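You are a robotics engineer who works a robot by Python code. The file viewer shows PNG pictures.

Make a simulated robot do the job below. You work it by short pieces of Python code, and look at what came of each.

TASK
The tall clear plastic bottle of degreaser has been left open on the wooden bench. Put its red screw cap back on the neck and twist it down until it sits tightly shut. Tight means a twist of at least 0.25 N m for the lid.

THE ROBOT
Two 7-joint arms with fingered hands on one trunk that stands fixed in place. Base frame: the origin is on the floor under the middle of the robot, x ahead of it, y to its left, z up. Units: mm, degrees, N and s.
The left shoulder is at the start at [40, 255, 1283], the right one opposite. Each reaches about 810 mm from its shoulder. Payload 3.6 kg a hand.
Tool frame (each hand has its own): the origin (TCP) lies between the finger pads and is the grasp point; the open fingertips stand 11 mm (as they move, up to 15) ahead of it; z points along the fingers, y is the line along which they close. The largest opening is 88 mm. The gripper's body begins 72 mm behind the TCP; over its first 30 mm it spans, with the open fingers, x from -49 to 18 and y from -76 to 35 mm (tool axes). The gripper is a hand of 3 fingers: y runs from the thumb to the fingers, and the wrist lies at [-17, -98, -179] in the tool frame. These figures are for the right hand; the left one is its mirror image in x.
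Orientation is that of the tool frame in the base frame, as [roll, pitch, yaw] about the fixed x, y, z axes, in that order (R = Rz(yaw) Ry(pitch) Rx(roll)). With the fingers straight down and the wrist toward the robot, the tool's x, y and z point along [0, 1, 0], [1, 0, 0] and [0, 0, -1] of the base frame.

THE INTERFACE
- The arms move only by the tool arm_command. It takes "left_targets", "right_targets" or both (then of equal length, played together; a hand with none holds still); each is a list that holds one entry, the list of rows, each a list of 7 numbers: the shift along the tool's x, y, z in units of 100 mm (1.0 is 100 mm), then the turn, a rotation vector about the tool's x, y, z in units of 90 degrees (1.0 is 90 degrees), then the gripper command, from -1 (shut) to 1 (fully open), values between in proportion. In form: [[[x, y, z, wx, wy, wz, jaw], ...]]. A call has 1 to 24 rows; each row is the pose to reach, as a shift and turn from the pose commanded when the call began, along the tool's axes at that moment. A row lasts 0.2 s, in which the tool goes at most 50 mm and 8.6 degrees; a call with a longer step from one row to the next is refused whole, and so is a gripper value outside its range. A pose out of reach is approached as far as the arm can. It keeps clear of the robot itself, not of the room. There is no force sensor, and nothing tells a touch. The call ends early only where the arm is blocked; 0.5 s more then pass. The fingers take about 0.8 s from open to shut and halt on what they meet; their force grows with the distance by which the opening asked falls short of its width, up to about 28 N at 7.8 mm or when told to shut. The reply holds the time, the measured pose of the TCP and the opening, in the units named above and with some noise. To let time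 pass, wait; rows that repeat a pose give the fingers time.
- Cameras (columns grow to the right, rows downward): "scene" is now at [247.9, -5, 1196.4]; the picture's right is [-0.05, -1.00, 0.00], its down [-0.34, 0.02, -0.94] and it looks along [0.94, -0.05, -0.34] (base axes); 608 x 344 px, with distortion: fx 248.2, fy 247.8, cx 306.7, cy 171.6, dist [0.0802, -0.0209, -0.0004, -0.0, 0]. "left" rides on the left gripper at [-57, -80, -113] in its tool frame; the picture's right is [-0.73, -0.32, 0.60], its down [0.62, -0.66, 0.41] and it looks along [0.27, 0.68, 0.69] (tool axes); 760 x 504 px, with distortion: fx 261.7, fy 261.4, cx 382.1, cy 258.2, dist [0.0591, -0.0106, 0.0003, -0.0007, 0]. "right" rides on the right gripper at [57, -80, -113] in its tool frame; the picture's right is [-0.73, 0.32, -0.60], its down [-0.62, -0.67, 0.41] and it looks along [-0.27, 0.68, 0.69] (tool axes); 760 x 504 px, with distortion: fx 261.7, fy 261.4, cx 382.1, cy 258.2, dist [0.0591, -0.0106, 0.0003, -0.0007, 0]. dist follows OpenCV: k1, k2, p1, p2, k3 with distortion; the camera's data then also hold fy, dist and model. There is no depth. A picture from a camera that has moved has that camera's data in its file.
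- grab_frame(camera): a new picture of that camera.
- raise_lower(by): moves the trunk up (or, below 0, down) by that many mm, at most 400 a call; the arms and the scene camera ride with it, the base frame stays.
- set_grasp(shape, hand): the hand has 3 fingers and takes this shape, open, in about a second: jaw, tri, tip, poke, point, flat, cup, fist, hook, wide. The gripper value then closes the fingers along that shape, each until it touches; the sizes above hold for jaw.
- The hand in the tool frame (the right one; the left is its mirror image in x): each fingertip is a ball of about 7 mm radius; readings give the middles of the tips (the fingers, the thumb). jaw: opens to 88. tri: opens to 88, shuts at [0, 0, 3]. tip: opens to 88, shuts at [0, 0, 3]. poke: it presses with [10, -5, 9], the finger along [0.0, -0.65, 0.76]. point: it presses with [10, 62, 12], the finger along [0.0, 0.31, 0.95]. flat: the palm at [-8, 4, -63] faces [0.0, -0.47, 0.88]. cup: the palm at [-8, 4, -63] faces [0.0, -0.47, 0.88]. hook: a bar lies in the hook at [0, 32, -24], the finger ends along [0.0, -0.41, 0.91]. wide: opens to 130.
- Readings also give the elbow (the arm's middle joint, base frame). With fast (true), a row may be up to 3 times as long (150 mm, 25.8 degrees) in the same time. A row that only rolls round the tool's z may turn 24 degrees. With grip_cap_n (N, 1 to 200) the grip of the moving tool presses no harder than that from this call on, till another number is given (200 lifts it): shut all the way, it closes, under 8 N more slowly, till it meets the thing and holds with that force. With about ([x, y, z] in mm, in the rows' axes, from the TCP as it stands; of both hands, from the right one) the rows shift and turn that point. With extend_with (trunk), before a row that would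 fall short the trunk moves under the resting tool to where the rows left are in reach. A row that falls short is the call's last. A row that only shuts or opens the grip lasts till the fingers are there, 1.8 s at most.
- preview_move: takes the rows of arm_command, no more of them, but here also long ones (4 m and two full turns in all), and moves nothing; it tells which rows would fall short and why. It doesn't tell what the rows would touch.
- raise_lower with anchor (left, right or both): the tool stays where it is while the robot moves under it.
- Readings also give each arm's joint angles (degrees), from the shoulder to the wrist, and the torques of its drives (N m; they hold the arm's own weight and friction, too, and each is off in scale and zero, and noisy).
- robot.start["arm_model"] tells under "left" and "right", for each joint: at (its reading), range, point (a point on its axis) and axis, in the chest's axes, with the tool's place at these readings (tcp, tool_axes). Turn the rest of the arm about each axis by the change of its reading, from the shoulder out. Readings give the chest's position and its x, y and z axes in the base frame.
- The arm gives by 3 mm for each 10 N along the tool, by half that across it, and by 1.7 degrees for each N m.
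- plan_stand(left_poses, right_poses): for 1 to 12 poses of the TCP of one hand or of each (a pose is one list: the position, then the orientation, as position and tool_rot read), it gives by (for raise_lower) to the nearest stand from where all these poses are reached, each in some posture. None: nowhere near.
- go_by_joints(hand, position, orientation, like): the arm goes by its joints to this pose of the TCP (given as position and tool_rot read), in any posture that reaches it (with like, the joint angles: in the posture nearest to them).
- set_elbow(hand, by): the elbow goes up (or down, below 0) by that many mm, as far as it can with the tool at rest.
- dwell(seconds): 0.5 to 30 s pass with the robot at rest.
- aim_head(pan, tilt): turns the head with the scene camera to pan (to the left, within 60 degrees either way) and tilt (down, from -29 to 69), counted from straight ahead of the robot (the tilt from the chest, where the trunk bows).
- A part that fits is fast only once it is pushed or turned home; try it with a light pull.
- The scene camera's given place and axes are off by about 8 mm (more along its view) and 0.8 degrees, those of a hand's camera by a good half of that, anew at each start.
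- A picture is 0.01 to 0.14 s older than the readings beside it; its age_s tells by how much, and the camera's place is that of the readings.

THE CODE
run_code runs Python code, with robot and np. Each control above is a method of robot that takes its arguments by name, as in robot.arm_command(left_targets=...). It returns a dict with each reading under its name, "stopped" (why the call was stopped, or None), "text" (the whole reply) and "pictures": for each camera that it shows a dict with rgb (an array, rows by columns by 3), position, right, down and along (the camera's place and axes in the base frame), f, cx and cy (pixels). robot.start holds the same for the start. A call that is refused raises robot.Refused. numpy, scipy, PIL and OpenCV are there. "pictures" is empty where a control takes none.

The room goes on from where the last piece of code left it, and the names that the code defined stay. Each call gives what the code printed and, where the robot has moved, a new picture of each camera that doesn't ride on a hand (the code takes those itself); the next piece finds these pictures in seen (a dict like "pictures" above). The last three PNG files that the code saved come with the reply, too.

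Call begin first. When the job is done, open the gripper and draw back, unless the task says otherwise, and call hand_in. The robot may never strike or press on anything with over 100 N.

Request:
begin()

```text
The code runs in /workdir/runs/start0.
t: 0.0
left_position: [477.0, 188.2, 1321.4]
left_tool_rot: [-179.9, -0.1, 90.1]
left_finger_gap: 87.4
left_shape: jaw
left_fingertips: [[-10.1, 51.4, 2.9], [10.1, 51.6, 2.4], [0.3, -50.9, 0.8]]
left_joint angles: [94.9, 34.2, -48.1, 106.9, 66.0, -115.5, 56.5]
left_joint torques: [18.07, 0.22, 3.97, -0.76, -0.3, 0.32, -0.06]
left_elbow: [308.7, 410.9, 1309.7]
right_position: [417.1, -150.7, 1330.5]
right_tool_rot: [-179.9, 0.0, 90.0]
right_finger_gap: 87.8
right_shape: jaw
right_fingertips: [[10.9, 51.9, 2.7], [-9.4, 51.2, 2.9], [0.0, -51.4, 0.6]]
right_joint angles: [111.6, 37.4, -64.8, 115.8, -97.6, 108.5, -106.0]
right_joint torques: [12.05, -0.31, 4.11, -3.13, -0.43, -0.36, 0.19]
right_elbow: [284.8, -424.9, 1376.6]
trunk travel left (down, up): [-425.0, 332.0]
chest position: [23.0, -0.6, 1283.1]
chest axes: [[0.9985, 0.0, -0.0539], [0.0, 1.0, 0.0], [0.0539, 0.0, 0.9985]]
head pan, tilt: [-2.8, 19.7]
at 0 s; pictures: scene
```

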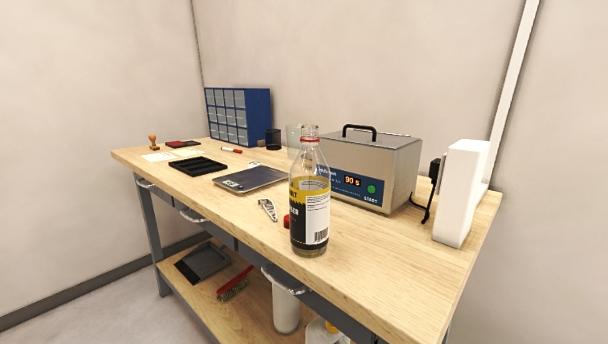

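```python
from PIL import Image
import cv2, json
print(robot.start.keys())
print(json.dumps(robot.start["arm_model"], default=str))
def save(p,name,scale=2):
    im=Image.fromarray(p['rgb']); im=im.resize((int(im.width*scale),int(im.height*scale)),Image.LANCZOS); im.save(name)
P0={}
for c in ['scene','left','right']:
    r=robot.grab_frame(camera=c)
    p=r['pictures'][c]; P0[c]=p
    print(c,{k:v for k,v in p.items() if k!='rgb'})
    save(p,c+'.png',2.5 if c=='scene' else 2)
print(r['text'])
```

```text
dict_keys(['stopped', 'text', 't', 'left_position', 'left_tool_rot', 'left_finger_gap', 'left_shape', 'left_fingertips', 'left_joint angles', 'left_joint torques', 'left_elbow', 'right_position', 'right_tool_rot', 'right_finger_gap', 'right_shape', 'right_fingertips', 'right_joint angles', 'right_joint torques', 'right_elbow', 'trunk travel left (down, up)', 'chest position', 'chest axes', 'head pan, tilt', 'pictures', 'arm_model'])
{"left": {"at": [94.88, 34.16, -48.11, 106.88, 66.04, -115.46, 56.51], "range": [[-66.0, 170.0], [-23.0, 147.0], [-147.0, 147.0], [2.0, 144.0], [-164.0, 164.0], [-115.0, 115.0], [-172.0, 172.0]], "point": [[16.1, 186.5, 0.7], [16.1, 254.6, 0.7], [93.3, 307.1, 7.5], [283.7, 411.8, 43.9], [319.2, 352.9, 111.8], [339.4, 205.5, 239.2], [374.9, 205.5, 197.2]], "axis": [[0.0, -1.0, 0.0], [-0.0881, 0.0, 0.9961], [-0.8242, -0.5615, -0.0729], [0.439, -0.5524, -0.7086], [-0.1029, 0.7525, -0.6505], [-0.6374, -0.5519, -0.5377], [-0.6452, 0.0008, 0.764]], "slides": [false, false, false, false, false, false, false], "tcp": [447.0, 188.6, 66.0], "tool_axes": [[0.0005, 1.0, -0.0007], [0.9985, -0.0004, 0.0555], [0.0555, -0.0007, -0.9985]]}, "right": {"at": [111.61, 37.44, -64.8, 115.85, -97.59, 108.46, -106.03], "range": [[-66.0, 170.0], [-23.0, 147.0], [-147.0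, 147.0], [2.0, 144.0], [-164.0, 164.0], [-115.0, 115.0], [-172.0, 172.0]], "point": [[16.1, -186.6, 0.7], [16.1, -254.7, 0.7], [85.1, -311.5, 28.3], [256.4, -423.4, 110.1], [279.9, -346.2, 163.3], [279.1, -167.6, 243.8], [314.6, -167.6, 201.8]], "axis": [[0.0, -1.0, 0.0], [0.3711, 0.0, -0.9286], [0.7373, -0.6079, 0.2946], [-0.5761, -0.3381, 0.7442], [-0.004, 0.9116, 0.411], [-0.7341, 0.2765, -0.6203], [0.6454, -0.0001, -0.7639]], "slides": [false, false, false, false, false, false, false], "tcp": [386.8, -150.9, 70.6], "tool_axes": [[0.0004, 1.0, 0.0002], [0.9984, -0.0004, 0.0557], [0.0557, 0.0001, -0.9984]]}}
scene {'position': array([ 247.9,   -5. , 1196.4]), 'right': array([-4.860e-02, -9.988e-01,  2.000e-04]), 'down': array([-0.339 ,  0.0163, -0.9407]), 'along': array([ 0.9395, -0.0457, -0.3394]), 'f': 248.2, 'cx': 306.7, 'cy': 171.6, 'fy': 247.8, 'dist': array([ 0.0802, -0.0209, -0.0004, -0.    ,  0.    ]), 'model': 'radial', 'age_s': 0.052}
left {'position': array([ 396.6,  131.9, 1435.5]), 'right': array([-0.3196, -0.7352, -0.5977]), 'down': array([-0.6654,  0.6233, -0.4109]), 'along': array([ 0.6746,  0.2664, -0.6885]), 'f': 261.7, 'cx': 382.1, 'cy': 258.2, 'fy': 261.4, 'dist': array([ 0.0591, -0.0106,  0.0003, -0.0007,  0.    ]), 'model': 'radial', 'age_s': 0.033}
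right {'position': array([ 337.8,  -93.3, 1443.3]), 'right': array([ 0.3191, -0.7353,  0.5979]), 'down': array([-0.6658, -0.6229, -0.4107]), 'along': array([ 0.6745, -0.2671, -0.6883]), 'f': 261.7, 'cx': 382.1, 'cy': 258.2, 'fy': 261.4, 'dist': array([ 0.0591, -0.0106,  0.0003, -0.0007,  0.    ]), 'model': 'radial', 'age_s': 0.036}
taken
at 0 s; pictures: scene.png, left.png, right.png
```

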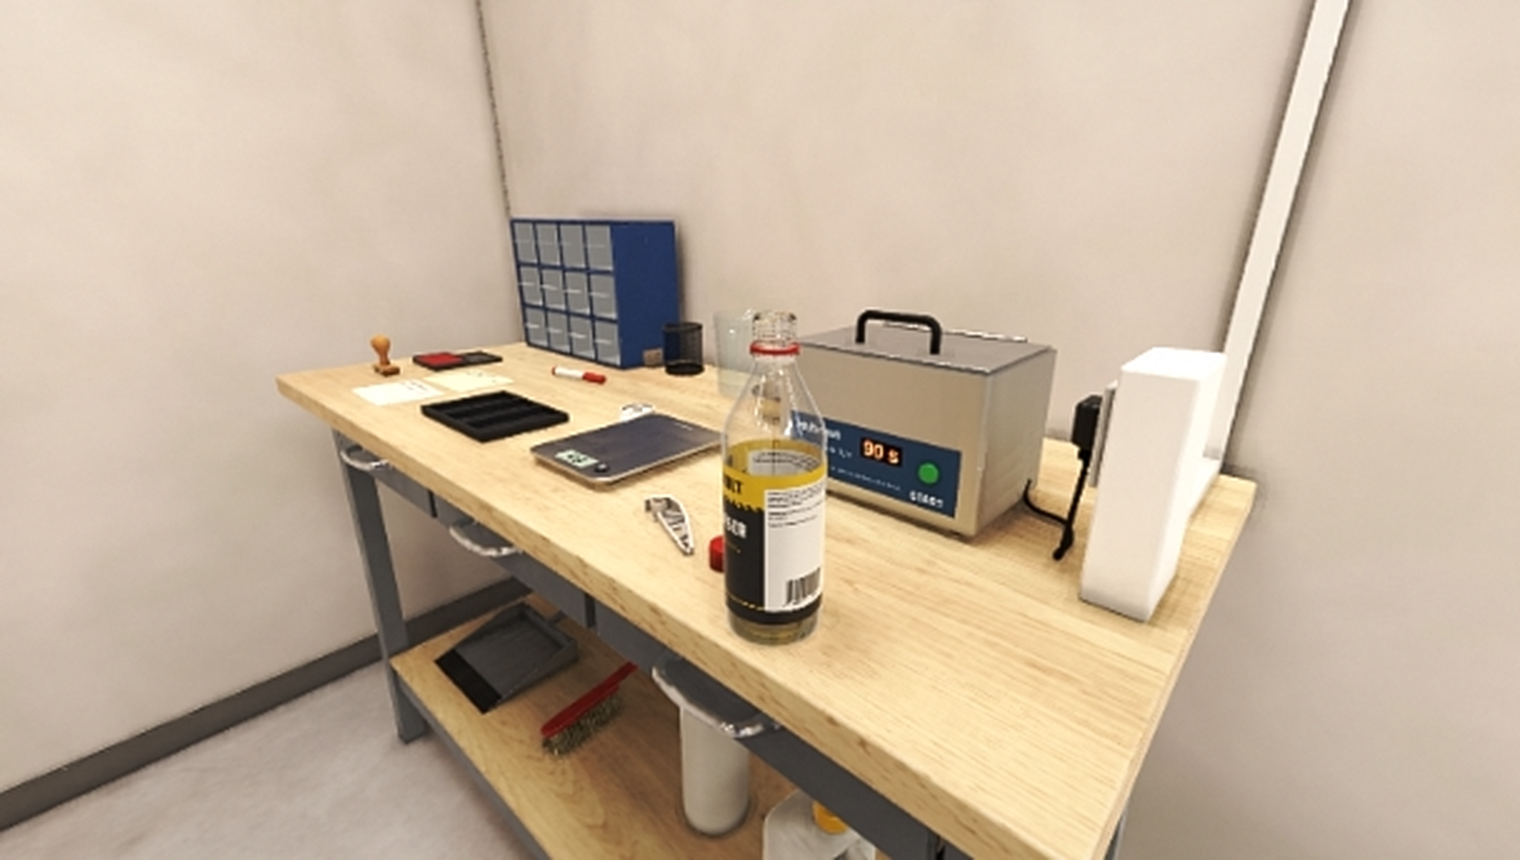

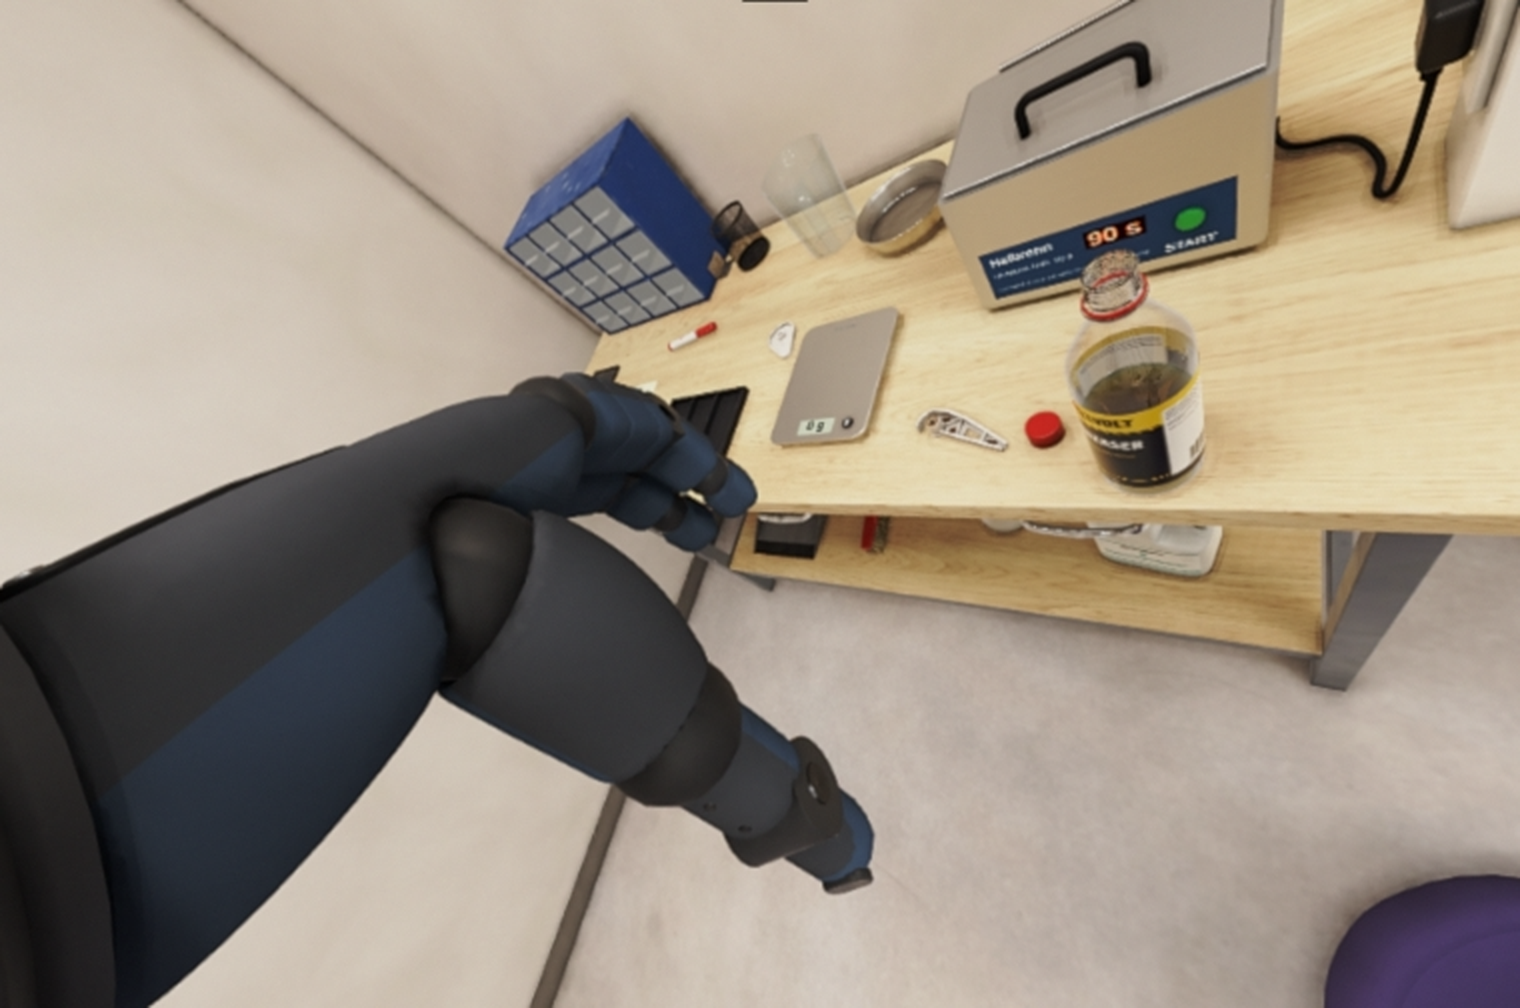

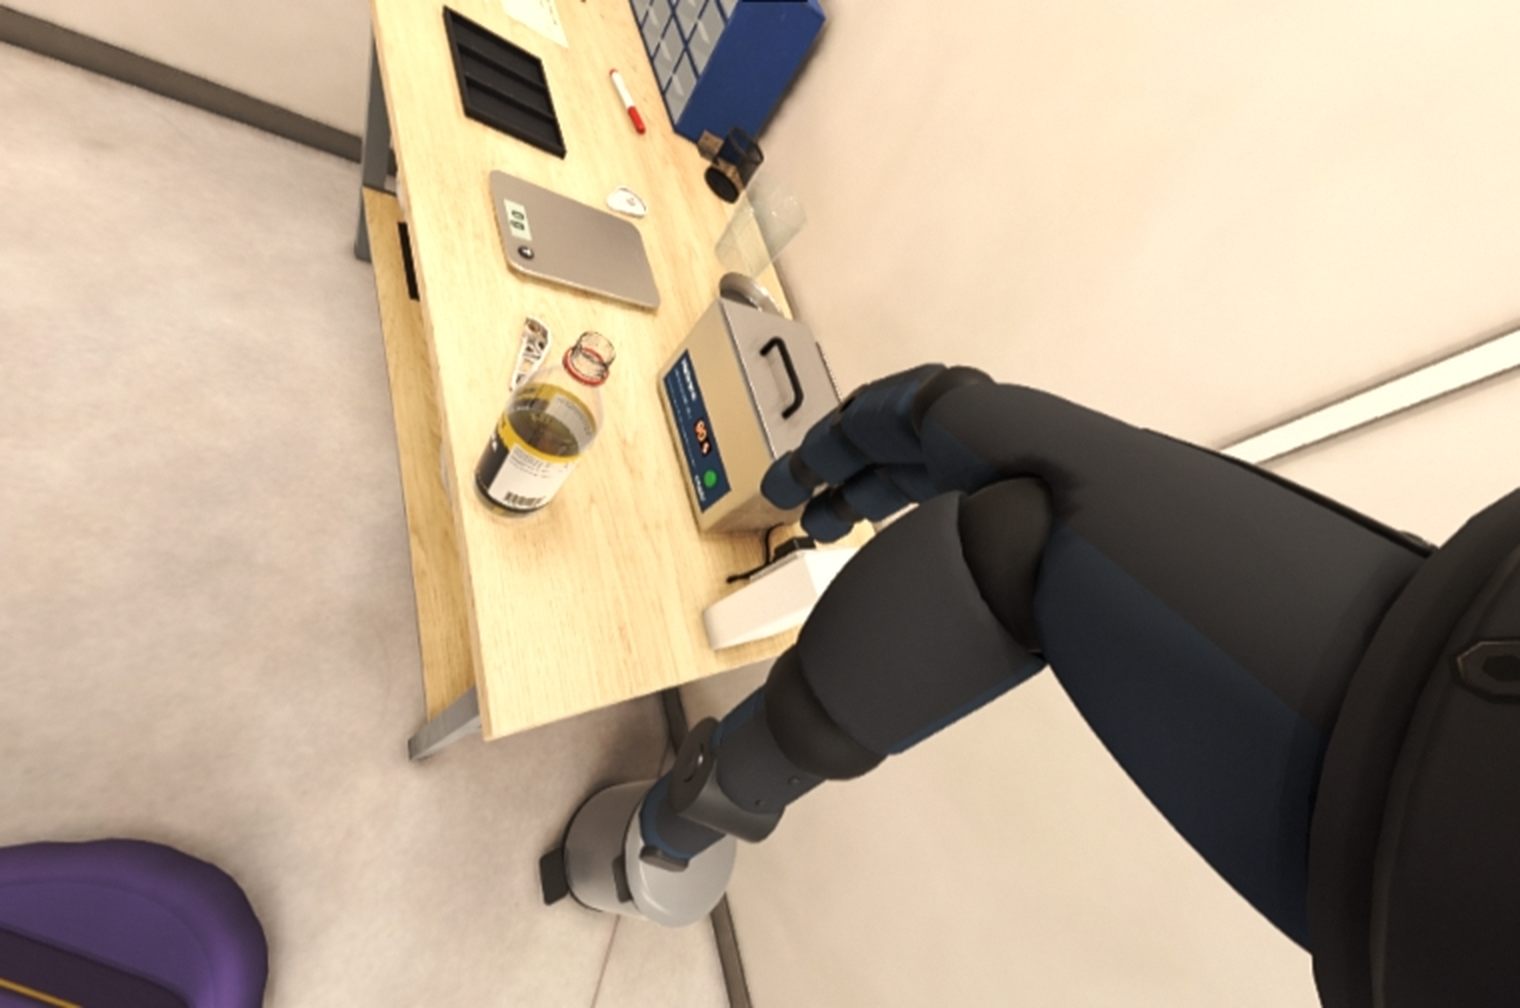

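```python
from scipy.spatial.transform import Rotation as Rot
np.set_printoptions(precision=2,suppress=True,linewidth=160)
def Kof(p): return np.array([[p['f'],0,p['cx']],[0,p.get('fy',p['f']),p['cy']],[0,0,1]])
def Rof(p): return np.stack([p['right'],p['down'],p['along']],1)
def ray(p,u,v):
    x=cv2.undistortPoints(np.array([[[u,v]]],float),Kof(p),np.array(p['dist'],float))[0,0]
    d=Rof(p)@np.array([x[0],x[1],1.]); return np.array(p['position'],float), d/np.linalg.norm(d)
def proj(p,X):
    X=np.atleast_2d(X).astype(float); Xc=(X-p['position'])@Rof(p)
    uv,_=cv2.projectPoints(Xc,np.zeros(3),np.zeros(3),Kof(p),np.array(p['dist'],float)); return uv[:,0]
def tri(obs):
    A=np.zeros((3,3));b=np.zeros(3);rs=[]
    for p,u,v in obs:
        o,d=ray(p,u,v); M=np.eye(3)-np.outer(d,d); A+=M;b+=M@o; rs.append((o,M))
    X=np.linalg.solve(A,b); return X,[round(float(np.linalg.norm(M@(X-o))),1) for o,M in rs]
def onz(p,u,v,z):
    o,d=ray(p,u,v); return o+d*(z-o[2])/d[2]
def crop(p,u,v,h,name=None,s=None,w=None):
    w=w or h
    s=s or int(900/(2*max(h,w)))
    im=Image.fromarray(p['rgb']).crop((int(u-w),int(v-h),int(u+w),int(v+h))).resize((2*w*s,2*h*s),Image.BICUBIC)
    if name: im.save(name)
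    return im
S,L,R_=P0['scene'],P0['left'],P0['right']
print('mouth',tri([(S,775/2.5-.5,316/2.5-.5),(L,1111/2-.5,268/2-.5),(R_,596/2-.5,347/2-.5)]))
print('ring',tri([(S,775/2.5-.5,349/2.5-.5),(L,1114/2-.5,297/2-.5),(R_,586/2-.5,366/2-.5)]))
print('green',tri([(S,930/2.5-.5,473/2.5-.5),(L,1190/2-.5,219/2-.5),(R_,711/2-.5,479/2-.5)]))
print('scale btn',tri([(S,601/2.5-.5,467/2.5-.5),(L,848/2-.5,423/2-.5),(R_,526/2-.5,252/2-.5)]))
print('marker',tri([(S,604/2.5-.5,379/2.5-.5),(L,715/2-.5,327/2-.5),(R_,642/2-.5,131/2-.5)]))
print('corner',tri([(S,1255/2.5-.5,483/2.5-.5),(R_,872/2-.5,600/2-.5)]))
print('cap',tri([(S,725/2.5-.5,543/2.5-.5),(L,1043/2-.5,426/2-.5)]))
crop(S,305,190,80,'a.png');crop(L,550,190,80,'b.png');crop(R_,275,210,70,'c.png')
```

```text
mouth (array([ 660.64,  -29.69, 1133.42]), [5.5, 6.5, 6.3])
ring (array([ 660.83,  -29.45, 1110.02]), [4.3, 4.8, 5.4])
green (array([ 804.55, -195.11,  953.11]), [6.1, 7.5, 3.9])
scale btn (array([954.76, 165.04, 901.92]), [4.9, 4.6, 7.1])
marker (array([1491.72,  268.98,  871.99]), [8.0, 8.9, 10.6])
corner (array([ 851.64, -532.44,  917.31]), [17.7, 17.7])
cap (array([747.48,   7.28, 908.75]), [2.9, 2.9])
at 0 s; pictures: a.png, b.png, c.png
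```

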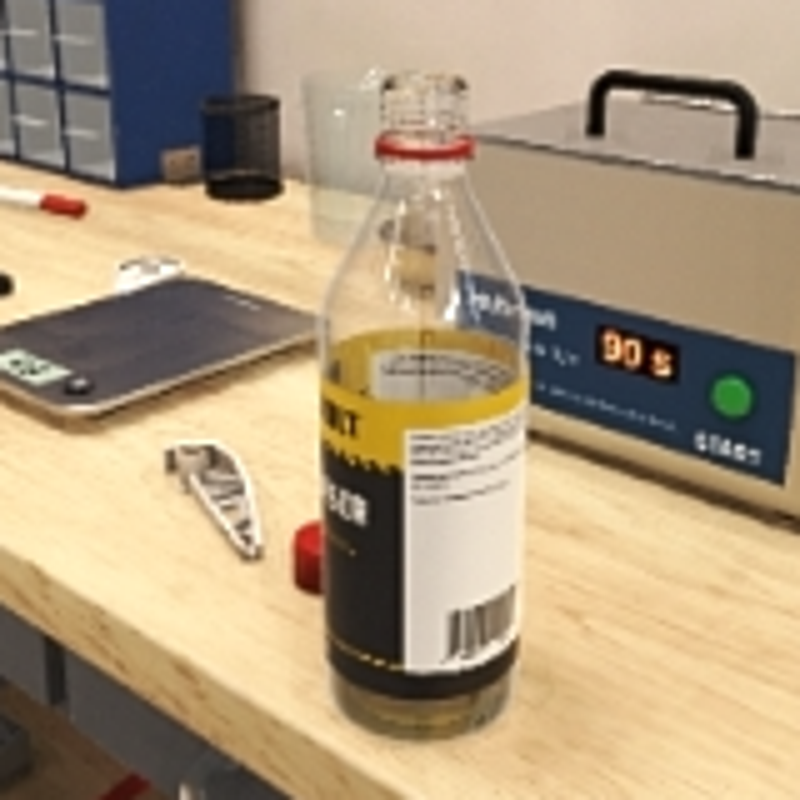

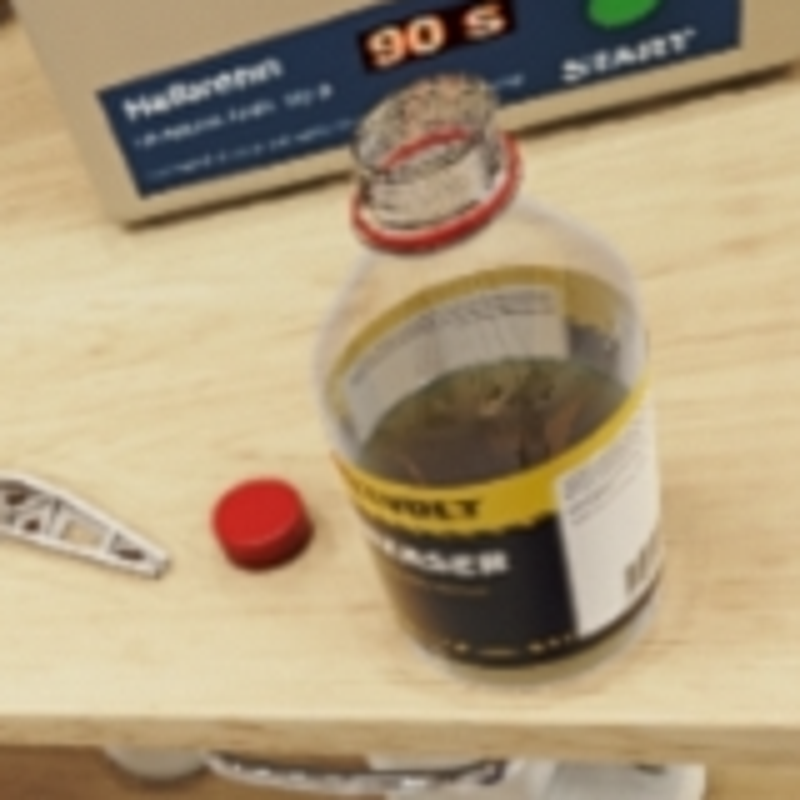

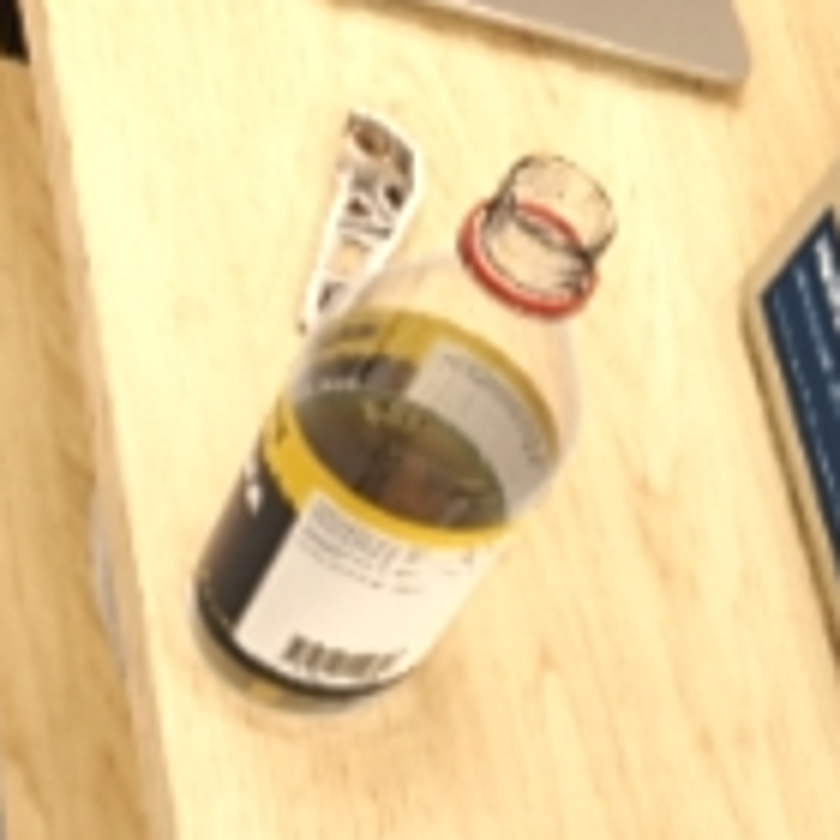

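```python
zb=890
for nm,p,u,v in [('edge',L,1519,519),('edge',L,760,511),('edgeR',R_,490,738),('edgeR',R_,372,10),('edgeS',S,278*.8,379*.8),('edgeS',S,1060*.8,850*.8),('cleaner',L,990,309),('cleaner',L,1266,246),('cleanerR',R_,702,532),('white',R_,715,649),('white',L,1452,229),('part',L,1006,446),('part',L,920,420),('scale',L,864,440),('scale',L,900,312),('cap',L,1045,434),('bottle',L,1158,460),('bottleR',R_,515,483)]:
    print(nm,onz(p,u/2-.5,v/2-.5,zb))
def Rdown(phi,tilt=0):
    # tool y heading phi (deg, base), z down; tilt: fingers lean toward heading
    y=np.array([np.cos(np.radians(phi)),np.sin(np.radians(phi)),0]); z=np.array([0,0,-1.]); x=np.cross(y,z)
    R=np.stack([x,y,z],1)
    return R@Rot.from_rotvec([-np.radians(tilt),0,0]).as_matrix()
def rpy(R): return Rot.from_matrix(R).as_euler('xyz',degrees=True)
def fromrpy(a): return Rot.from_euler('xyz',a,degrees=True).as_matrix()
print(Rdown(0,20))
for phi in [0,-20,-40,-60,-80]:
  for tilt in [0,15,30]:
    r=robot.plan_stand(left_poses=[[747,7,902]+list(rpy(Rdown(phi,tilt)))])
    print(phi,tilt,r['text'])
for phi in [40,20,0,-20,-40,-60,-80,-100,-120]:
    r=robot.plan_stand(left_poses=[[660,-30,1130]+list(rpy(Rdown(phi,0)))])
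    print(phi,r['text'])
```

```text
edge [ 485.18 -131.72  890.  ]
edge [948.85 346.12 890.  ]
edgeR [ 450.31 -162.9   890.  ]
edgeR [1134.15  526.27  890.  ]
edgeS [1408.33  818.05  890.  ]
edgeS [ 472.33 -161.62  890.  ]
cleaner [956.4  -69.74 890.  ]
cleaner [ 773.72 -245.39  890.  ]
cleanerR [ 780.41 -233.65  890.  ]
white [ 649.07 -323.56  890.  ]
white [ 678.57 -300.    890.  ]
part [769.84  40.21 890.  ]
part [883.78  86.83 890.  ]
scale [921.7  158.42 890.  ]
scale [1078.64    1.38  890.  ]
cap [751.67   4.91 890.  ]
bottle [655.1  -38.28 890.  ]
bottleR [670.48 -22.88 890.  ]
[[ 0.    0.94  0.34]
 [ 1.    0.    0.  ]
 [ 0.    0.34 -0.94]]
0 0 by: -400.0
0 15 by: -400.0
0 30 by: -400.0
-20 0 by: -400.0
-20 15 by: -400.0
-20 30 by: -300.0
-40 0 by: -400.0
-40 15 by: -400.0
-40 30 by: -400.0
-60 0 by: None
-60 15 by: -400.0
-60 30 by: -400.0
-80 0 by: None
-80 15 by: None
-80 30 by: -400.0
40 by: None
20 by: None
0 by: None
-20 by: None
-40 by: None
-60 by: None
-80 by: None
-100 by: None
-120 by: None
at 0 s; pictures: scene
```

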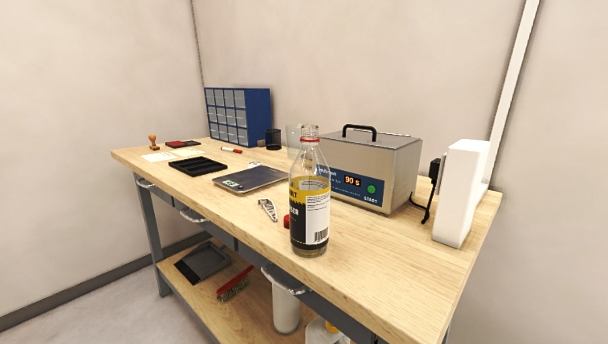

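```python
for tilt in [0,10,20,30]:
  for side,phis in [('left',[40,20,0,-20,-40,-60,-80]),('right',[-40,-20,0,20,40,60,80])]:
    out=[]
    for phi in phis:
        r=robot.plan_stand(**{side+'_poses':[[660,-30,1130]+list(rpy(Rdown(phi,tilt)))]})
        out.append((phi,r.get('by')))
    print(side,tilt,out)
for tilt in [0,15]:
    out=[]
    for phi in [-40,-20,0,20,40,60,80]:
        r=robot.plan_stand(right_poses=[[747,7,902]+list(rpy(Rdown(phi,tilt)))])
        out.append((phi,r.get('by')))
    print('right cap',tilt,out)
print(r)
r=robot.preview_move(left_targets=[[[-2.2,1.8,1.9,0,0,0,1]]]); print(r['text'])
```

```text
left 0 [(40, None), (20, None), (0, None), (-20, None), (-40, None), (-60, None), (-80, None)]
right 0 [(-40, None), (-20, -100.0), (0, -100.0), (20, -100.0), (40, -100.0), (60, None), (80, None)]
left 10 [(40, None), (20, None), (0, -100.0), (-20, -100.0), (-40, -100.0), (-60, None), (-80, None)]
right 10 [(-40, None), (-20, -100.0), (0, -100.0), (20, -100.0), (40, -100.0), (60, -100.0), (80, None)]
left 20 [(40, None), (20, -100.0), (0, -100.0), (-20, -100.0), (-40, -100.0), (-60, -200.0), (-80, None)]
right 20 [(-40, -100.0), (-20, -100.0), (0, -100.0), (20, -100.0), (40, -100.0), (60, -200.0), (80, None)]
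left 30 [(40, None), (20, -200.0), (0, -200.0), (-20, -200.0), (-40, -200.0), (-60, -200.0), (-80, None)]
right 30 [(-40, -200.0), (-20, -200.0), (0, -100.0), (20, -100.0), (40, -200.0), (60, -200.0), (80, -300.0)]
right cap 0 [(-40, None), (-20, None), (0, -400.0), (20, -400.0), (40, -400.0), (60, None), (80, None)]
right cap 15 [(-40, None), (-20, -400.0), (0, -400.0), (20, -400.0), (40, -400.0), (60, -400.0), (80, None)]
{'stopped': None, 'text': 'by: None', 'by': None, 'pictures': {}}
every row is in reach
left fingertips at the last pose, as now bent (base frame): [[707.0, -42.0, 1131.0], [707.0, -22.0, 1131.0], [605.0, -32.0, 1133.0]]
at 0 s; pictures: scene
```

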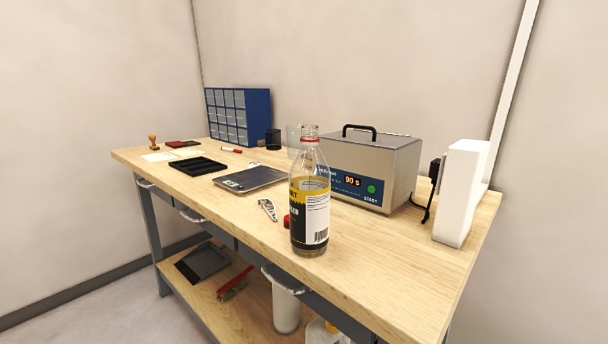

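```python
LOG=[]  # pictures with readings
def snap(cams=('scene','left','right'),tag=''):
    out={}
    for c in cams:
        p=robot.grab_frame(camera=c)['pictures'][c]; p=dict(p); p['cam']=c; p['tag']=tag; p['state']=ST; p['id']=len(LOG); LOG.append(p); out[c]=p
    return out
ST=robot.start
for c in P0:
    P0[c]=dict(P0[c]);P0[c]['cam']=c;P0[c]['tag']='start';P0[c]['state']=ST;P0[c]['id']=len(LOG);LOG.append(P0[c])
ST=robot.raise_lower(by=-100); print(ST['text'])
TR=[(0,robot.start['chest position'],robot.start['chest axes']),(-100,ST['chest position'],ST['chest axes'])]
P1=snap(tag='t-100')
print(P1['scene']['position'],P1['scene']['along'])
save(P1['left'],'left.png',1.5);save(P1['right'],'right.png',1.5)
```

```text
t: 1.8
left_position: [475.1, 187.5, 1223.2]
left_tool_rot: [-180.0, 0.0, 90.1]
left_finger_gap: 87.4
left_shape: jaw
left_fingertips: [[-10.1, 51.4, 2.9], [10.1, 51.6, 2.4], [0.3, -50.9, 0.8]]
left_joint angles: [100.1, 36.6, -49.7, 111.7, 70.5, -115.6, 61.2]
left_joint torques: [16.55, 0.82, 3.79, -1.74, -0.38, 0.36, -0.08]
left_elbow: [324.3, 425.2, 1219.8]
right_position: [416.0, -151.5, 1230.8]
right_tool_rot: [180.0, 0.0, 90.0]
right_finger_gap: 87.8
right_shape: jaw
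right_fingertips: [[10.9, 51.9, 2.7], [-9.4, 51.2, 2.9], [0.0, -51.4, 0.6]]
right_joint angles: [112.2, 36.5, -59.1, 120.0, -96.6, 113.5, -102.6]
right_joint torques: [11.27, 0.26, 3.39, -3.02, -0.43, -0.4, 0.23]
right_elbow: [314.2, -417.8, 1270.2]
trunk travel left (down, up): [-325.0, 432.0]
chest position: [46.0, 1.5, 1184.6]
chest axes: [[0.9937, 0.0, -0.1117], [0.0, 1.0, -0.0001], [0.1117, 0.0001, 0.9937]]
head pan, tilt: [-2.8, 19.7]
[ 259.4   -4.9 1091.9] [ 0.94 -0.05 -0.34]
at 2 s; pictures: scene, left.png, right.png
```

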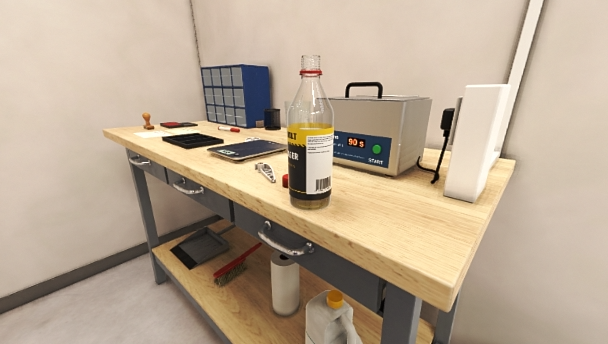

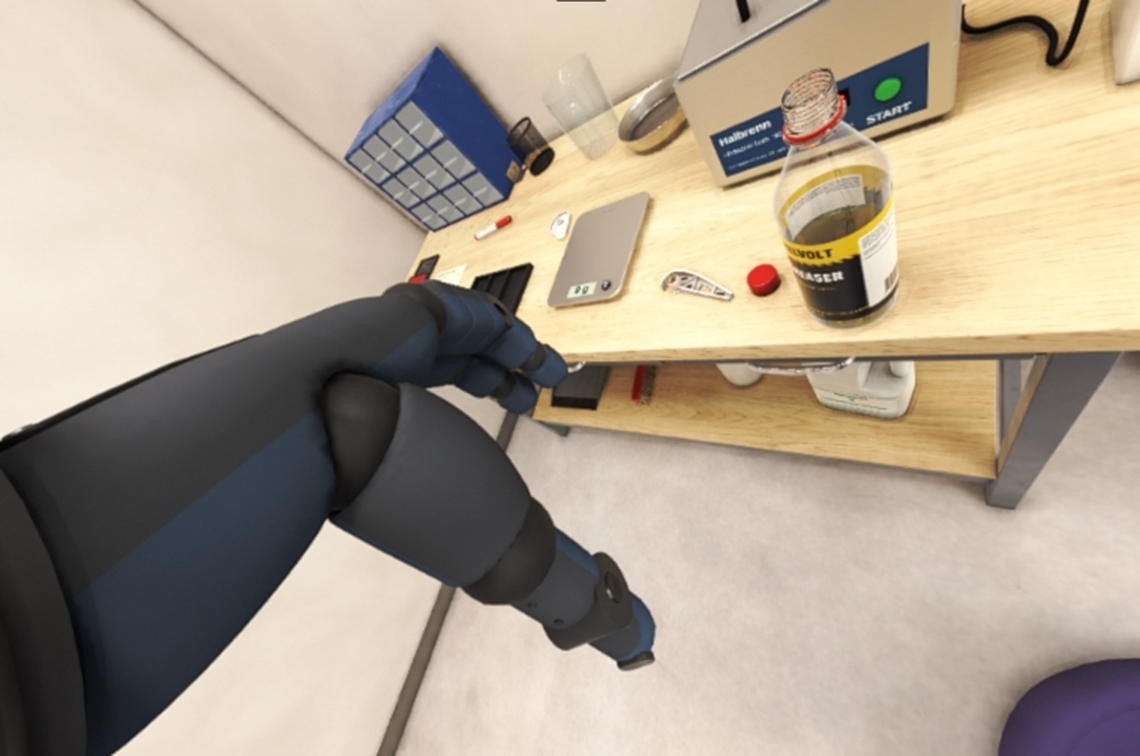

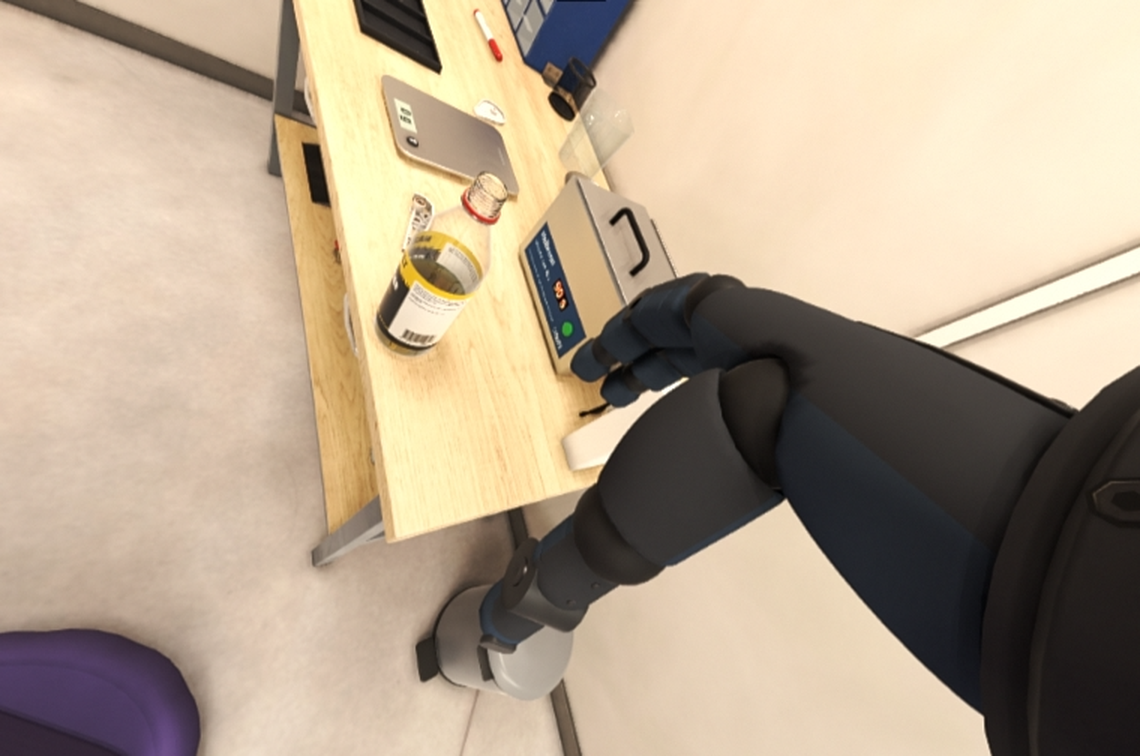

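```python
from scipy.optimize import least_squares
AM=robot.start['arm_model']
def rv(v): 
    th=np.linalg.norm(v)
    if th<1e-12: return np.eye(3)
    k=v/th;K=np.array([[0,-k[2],k[1]],[k[2],0,-k[0]],[-k[1],k[0],0]]); return np.eye(3)+np.sin(th)*K+(1-np.cos(th))*K@K
def fk(side,q,chest):
    m=AM[side]; cp,ca=np.array(chest[0],float),np.array(chest[1],float).T
    R=np.eye(3);t=np.zeros(3);pts=[];axs=[]
    for i in range(7):
        a=np.array(m['axis'][i]);a=a/np.linalg.norm(a);p=np.array(m['point'][i])
        pts.append(cp+ca@(R@p+t));axs.append(ca@R@a)
        Ri=rv(a*np.radians(q[i]-m['at'][i])); t=R@(p-Ri@p)+t; R=R@Ri
    return cp+ca@(R@np.array(m['tcp'])+t), ca@R@np.array(m['tool_axes']).T, np.array(pts),np.array(axs)
def chestof(s): return (s['chest position'],s['chest axes'])
for s in ['left','right']:
    p,R,pts,_=fk(s,ST[s+'_joint angles'],chestof(ST)); print(p,rpy(R),pts[3],ST[s+'_position'])
def chest_at(by):
    k=-by/100; th=np.radians(3.09+3.32*k)
    return ([23+23*k,0,1283.1-98.5*k],[[np.cos(th),0,-np.sin(th)],[0,1,0],[np.sin(th),0,np.cos(th)]])
def ik(side,p,R,chest,q0,it=150,margin=2):
    rg=np.array(AM[side]['range']);lo=rg[:,0]+margin;hi=rg[:,1]-margin;q=np.clip(np.array(q0,float),lo,hi)
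    for k in range(it):
        pp,RR,pts,ax=fk(side,q,chest)
        e=np.r_[p-pp,200*Rot.from_matrix(R@RR.T).as_rotvec()]
        if np.linalg.norm(e)<0.2: break
        J=np.r_[np.cross(ax,pp-pts).T,200*ax.T]
        act=np.ones(7,bool)
        for _ in range(3):
            Ja=J*act; dq=np.degrees(Ja.T@np.linalg.solve(Ja@Ja.T+100*np.eye(6),e))
            bad=((q<=lo)&(dq<0))|((q>=hi)&(dq>0))
            if not bad.any(): break
            act&=~bad
        dq*=min(1,15/max(np.abs(dq).max(),1e-9)); q=np.clip(q+dq,lo,hi)
    return q,np.linalg.norm(e)
for by in [0,-100,-200,-300,-400]:
  for s in ['left','right']:
    out=[]
    for phi in range(-100,101,20):
        q,e=ik(s,np.array([660,-30,1130.]),Rdown(phi),chest_at(by),ST[s+'_joint angles'],it=60)
        out.append(f"{phi}:{e:.0f}/{q[3]:.0f}/{q[5]:.0f}")
    print(by,s,' '.join(out))
print('cap')
for by in [-100,-200,-300,-400]:
  for tilt in [0,15]:
    s='left';out=[]
    for phi in range(-100,1,20):
        q,e=ik(s,np.array([750,5,902.]),Rdown(phi,tilt),chest_at(by),ST[s+'_joint angles'],it=60)
        out.append(f"{phi}:{e:.0f}/{q[3]:.0f}/{q[5]:.0f}")
    print(by,tilt,s,' '.join(out))
```

```text
[ 472.8   189.37 1225.21] [179.87   0.09  89.96] [ 323.94  424.25 1220.02] [475.1, 187.5, 1223.2]
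[ 412.39 -148.9  1233.5 ] [179.78  -0.    90.11] [ 313.37 -418.63 1270.97] [416.0, -151.5, 1230.8]
0 left -100:68/4/-83 -80:41/20/-73 -60:15/8/-65 -40:0/29/-63 -20:0/39/-66 0:0/37/-73 20:2/19/-74 40:23/22/-83 60:46/23/-91 80:87/10/-98 100:92/20/-101
0 right -100:69/14/103 -80:83/4/100 -60:27/10/91 -40:0/18/84 -20:0/45/81 0:0/53/73 20:0/53/66 40:25/55/55 60:96/67/45 80:208/76/12 100:69/30/-67
-100 left -100:55/22/-89 -80:31/19/-82 -60:4/7/-74 -40:0/38/-74 -20:0/45/-77 0:0/42/-84 20:0/26/-88 40:18/23/-91 60:41/24/-100 80:65/23/-107 100:88/22/-112
-100 right -100:64/15/112 -80:66/7/108 -60:44/4/99 -40:0/30/96 -20:0/49/91 0:0/57/83 20:0/57/76 40:19/57/67 60:72/69/54 80:185/79/47 100:165/85/-12
-200 left -100:61/19/-96 -80:33/10/-87 -60:12/4/-82 -40:0/29/-82 -20:0/37/-85 0:0/33/-90 20:5/18/-89 40:80/24/-102 60:47/23/-106 80:71/23/-113 100:94/22/-113
-200 right -100:70/17/113 -80:71/4/113 -60:51/4/106 -40:1/13/99 -20:0/42/97 0:0/51/91 20:0/52/85 40:21/53/71 60:94/65/75 80:157/74/67 100:255/78/66
-300 left -100:77/19/-102 -80:53/4/-94 -60:28/25/-88 -40:16/22/-87 -20:10/22/-89 0:26/22/-93 20:59/22/-99 40:72/25/-106 60:63/21/-107 80:87/21/-113 100:111/22/-113
-300 right -100:89/20/113 -80:78/4/113 -60:62/4/111 -40:34/4/103 -20:5/6/96 0:0/29/95 20:0/31/91 40:30/45/81 60:101/57/78 80:158/67/75 100:231/67/92
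-400 left -100:105/5/-105 -80:83/4/-98 -60:61/22/-94 -40:49/22/-93 -20:44/22/-94 0:45/24/-96 20:57/10/-98 40:102/4/-107 60:120/4/-112 80:133/4/-113 100:138/21/-113
-400 right -100:117/19/113 -80:98/8/113 -60:79/4/113 -40:59/4/107 -20:41/4/100 0:31/4/95 20:25/15/90 40:51/38/91 60:104/49/83 80:177/53/95 100:215/57/100
cap
-100 0 left -100:126/4/-73 -80:104/19/-63 -60:75/8/-51 -40:60/5/-44 -20:46/4/-41 0:41/4/-45
-100 15 left -100:118/9/-70 -80:97/4/-61 -60:50/25/-41 -40:31/19/-32 -20:3/11/-28 0:8/18/-39
-200 0 left -100:96/4/-81 -80:71/19/-72 -60:46/5/-62 -40:24/4/-55 -20:11/19/-56 0:11/6/-57
-200 15 left -100:96/5/-81 -80:60/4/-68 -60:21/19/-55 -40:0/37/-46 -20:0/49/-50 0:0/46/-61
-300 0 left -100:75/24/-86 -80:55/19/-80 -60:30/4/-71 -40:9/19/-67 -20:0/25/-69 0:0/23/-73
-300 15 left -100:77/4/-88 -80:35/24/-73 -60:0/19/-64 -40:0/50/-58 -20:0/59/-63 0:0/56/-74
-400 0 left -100:80/19/-95 -80:49/10/-84 -60:30/4/-79 -40:10/22/-77 -20:0/17/-76 0:1/11/-78
-400 15 left -100:65/25/-89 -80:34/19/-81 -60:0/24/-72 -40:0/51/-68 -20:0/59/-73 0:0/56/-82
at 2 s; pictures: none, as the robot has not moved
```

```python
def meas(side,s=None):
    s=s or ST; return np.array(s[side+'_position'],float),fromrpy(s[side+'_tool_rot'])
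CMD={s:meas(s) for s in ['left','right']}; JAW={'left':1.0,'right':1.0}
def resync(*sides):
    for s in sides or ['left','right']: CMD[s]=meas(s)
def row(side,p,R,jaw):
    p0,R0=CMD[side]; return [float(x) for x in list(R0.T@(p-p0)/100)+list(Rot.from_matrix(R0.T@R).as_rotvec()/(np.pi/2))+[jaw]]
def interp(side,p,R,step=30,astep=6,n=None):
    p0,R0=CMD[side]; w=Rot.from_matrix(R0.T@R).as_rotvec()
    n=n or max(1,int(np.ceil(max(np.linalg.norm(p-p0)/step,np.degrees(np.linalg.norm(w))/astep))))
    return [(p0+(p-p0)*k/n,R0@rv(w*k/n)) for k in range(1,n+1)]
def brief(side):
    p,R=meas(side); pc,Rc=CMD[side]
    return f"{side}: p={p} err={p-pc} rot_err={np.degrees(Rot.from_matrix(R@Rc.T).as_rotvec())} gap={ST[side+'_finger_gap']} q={ST[side+'_joint angles']} tq={ST[side+'_joint torques']} chest={ST['chest position']}"
def play(paths,jaws=None,check=True,**kw):
    global ST
    jaws=jaws or {}
    n=len(next(iter(paths.values())))
    for i in range(0,n,24):
        args={}
        for s,pa in paths.items():
            j=jaws.get(s,JAW[s]); js=j if isinstance(j,list) else [j]*n
            args[s+'_targets']=[[row(s,p,R,js[i+k]) for k,(p,R) in enumerate(pa[i:i+24])]]
        if check:
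            t=robot.preview_move(**args)['text']
            if 'every row is in reach' not in t: print('PREVIEW:',t); return False
        ST=robot.arm_command(**args,**kw)
        for s,pa in paths.items():
            CMD[s]=pa[i:i+24][-1]; JAW[s]=args[s+'_targets'][0][-1][6]
        if ST['stopped']:
            print('STOPPED:',ST['stopped']); print(ST['text']); resync(*paths.keys()); return False
    return True
def move(side,p=None,R=None,jaw=None,step=30,astep=6,n=None,quiet=False,**kw):
    p=CMD[side][0] if p is None else np.array(p,float); R=CMD[side][1] if R is None else R
    ok=play({side:interp(side,p,R,step,astep,n)},{side:JAW[side] if jaw is None else jaw},**kw)
    if not quiet: print(brief(side))
    return ok
for k in range(4):
    ST=robot.dwell(seconds=0.5); print(ST['left_position'],ST['left_tool_rot'],ST['left_joint torques'],ST['right_position'],ST['right_joint torques'])
resync()
move('left',[560,170,1180],Rdown(-25,10)); A=snap(('left','scene'),'cal')
save(A['left'],'left.png',1.5)
```

```text
[477.1, 188.8, 1223.5] [-179.9, -0.1, 90.1] [17.38, 0.22, 4.14, -1.04, -0.34, 0.28, -0.02] [416.9, -150.8, 1230.4] [11.82, 0.14, 3.95, -3.11, -0.41, -0.34, 0.18]
[477.3, 188.8, 1223.4] [-179.9, -0.1, 90.1] [17.41, 0.82, 4.07, -1.25, -0.31, 0.26, -0.05] [417.0, -150.8, 1230.4] [11.99, -0.2, 3.79, -3.03, -0.42, -0.34, 0.17]
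[477.3, 188.8, 1223.3] [-179.9, -0.1, 90.1] [17.5, 0.06, 3.71, -1.06, -0.35, 0.25, -0.01] [417.0, -150.8, 1230.3] [11.92, -0.14, 3.76, -3.13, -0.44, -0.34, 0.19]
[477.3, 188.7, 1223.3] [-179.9, -0.1, 90.1] [17.52, 0.13, 3.91, -1.31, -0.26, 0.28, 0.01] [417.1, -150.8, 1230.3] [11.87, -0.3, 3.95, -3.05, -0.42, -0.33, 0.19]
left: p=[ 557.9  167.3 1178.9] err=[-2.1 -2.7 -1.1] rot_err=[ 0.   0.  -0.1] gap=87.4 q=[92.4, 40.7, -53.9, 104.2, 67.9, -84.1, 32.1] tq=[18.82, 1.58, 4.4, -0.18, -0.23, 0.49, 0.02] chest=[46.8, 0.5, 1182.1]
at 6 s; pictures: scene, left.png
```

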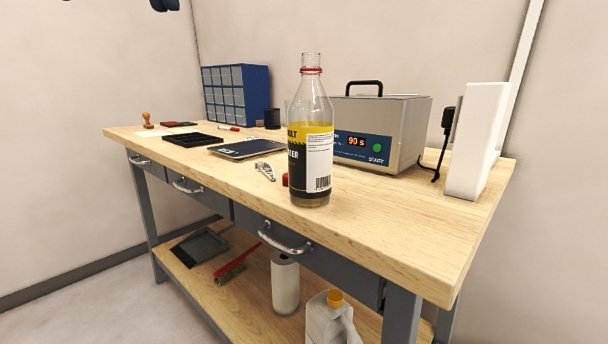

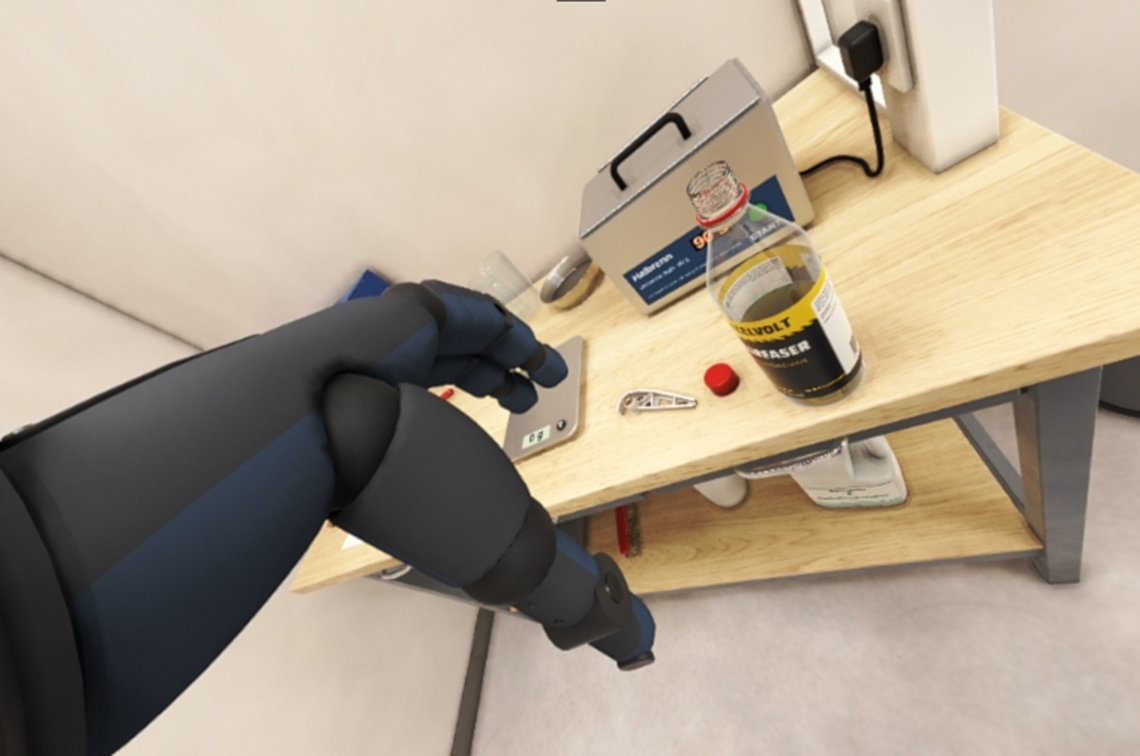

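```python
def settle(t=0.7):
    global ST
    ST=robot.dwell(seconds=t)
def Rt(phi,tilt=0,lean=0): return Rdown(phi,tilt)@rv(np.radians([0,lean,0]))
LOG[:]=LOG[:3]  # keep only settled pictures
settle(); snap(tag='cal')
views=[([640,180,1160],Rt(-45,0)),([690,190,1080],Rt(-30,15)),([640,230,1060],Rt(-60,25)),([620,200,1060],Rt(-25,45)),([560,170,1080],Rt(-10,20,20)),([560,190,1100],Rt(-20,10,-25)),([600,200,1060],Rt(0,5,0))]
ims=[]
for p,R in views:
    if not move('left',p,R): break
    settle(); A=snap(('left','scene'),'cal'); ims.append(A['left']['rgb'])
def mosaic(ims,cols,name,s=1.0):
    h,w=ims[0].shape[:2]; rows=-(-len(ims)//cols); M=np.zeros((rows*h,cols*w,3),np.uint8)
    for i,im in enumerate(ims): M[i//cols*h:i//cols*h+h,i%cols*w:i%cols*w+w]=im
    Image.fromarray(M).resize((int(cols*w*s),int(rows*h*s)),Image.LANCZOS).save(name)
mosaic(ims,3,'m.png',0.8)
```

```text
left: p=[ 637.8  178.4 1160.2] err=[-2.2 -1.6  0.2] rot_err=[-0.57  0.   -0.2 ] gap=87.4 q=[96.5, 26.8, -54.9, 64.5, 80.8, -84.7, -10.3] tq=[22.81, 1.39, 4.03, 2.41, 0.01, 0.4, 0.01] chest=[47.0, 0.4, 1182.1]
left: p=[ 688.2  188.5 1080.4] err=[-1.8 -1.5  0.4] rot_err=[-0.27 -0.07 -0.1 ] gap=87.4 q=[82.1, 33.3, -55.4, 75.6, 66.5, -59.8, 5.0] tq=[23.21, 1.75, 4.46, 2.32, 0.07, 0.55, -0.01] chest=[47.3, -0.1, 1183.6]
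left: p=[ 638.3  229.  1059.4] err=[-1.7 -1.  -0.6] rot_err=[-0.58  0.01 -0.4 ] gap=87.4 q=[70.3, 39.7, -41.2, 71.7, 101.6, -63.8, -44.9] tq=[20.2, 3.75, 4.25, 3.57, 0.34, 0.42, 0.03] chest=[47.2, 0.2, 1183.6]
left: p=[ 618.6  198.2 1059.6] err=[-1.4 -1.8 -0.4] rot_err=[-0.   0.  -0.1] gap=87.4 q=[45.0, 43.3, -32.5, 110.8, 31.4, -36.9, 26.2] tq=[15.84, 5.57, 4.36, 3.96, -0.21, 0.54, 0.1] chest=[46.4, -0.5, 1182.6]
left: p=[ 559.7  169.9 1080.1] err=[-0.3 -0.1  0.1] rot_err=[-0.16 -0.21 -0.07] gap=87.4 q=[64.2, 26.2, -45.7, 119.8, 11.8, -104.2, 33.5] tq=[17.55, 1.59, 3.66, 1.92, -0.5, 0.49, 0.01] chest=[46.7, -0.2, 1182.4]
left: p=[ 560.2  190.3 1100.3] err=[0.2 0.3 0.3] rot_err=[-0.09  0.05 -0.17] gap=87.4 q=[56.5, 29.0, -14.6, 103.6, 62.8, -89.1, 22.8] tq=[18.1, 3.76, 2.54, 3.72, 0.04, 0.59, 0.04] chest=[46.6, 0.1, 1182.6]
left: p=[ 599.3  199.3 1060.2] err=[-0.7 -0.7  0.2] rot_err=[-0.3 -0.2  0. ] gap=87.4 q=[65.2, 26.3, -34.7, 101.8, 31.4, -99.4, 36.9] tq=[19.4, 2.77, 3.8, 3.1, -0.17, 0.46, -0.02] chest=[46.8, 0.0, 1182.6]
at 24 s; pictures: scene, m.png
```

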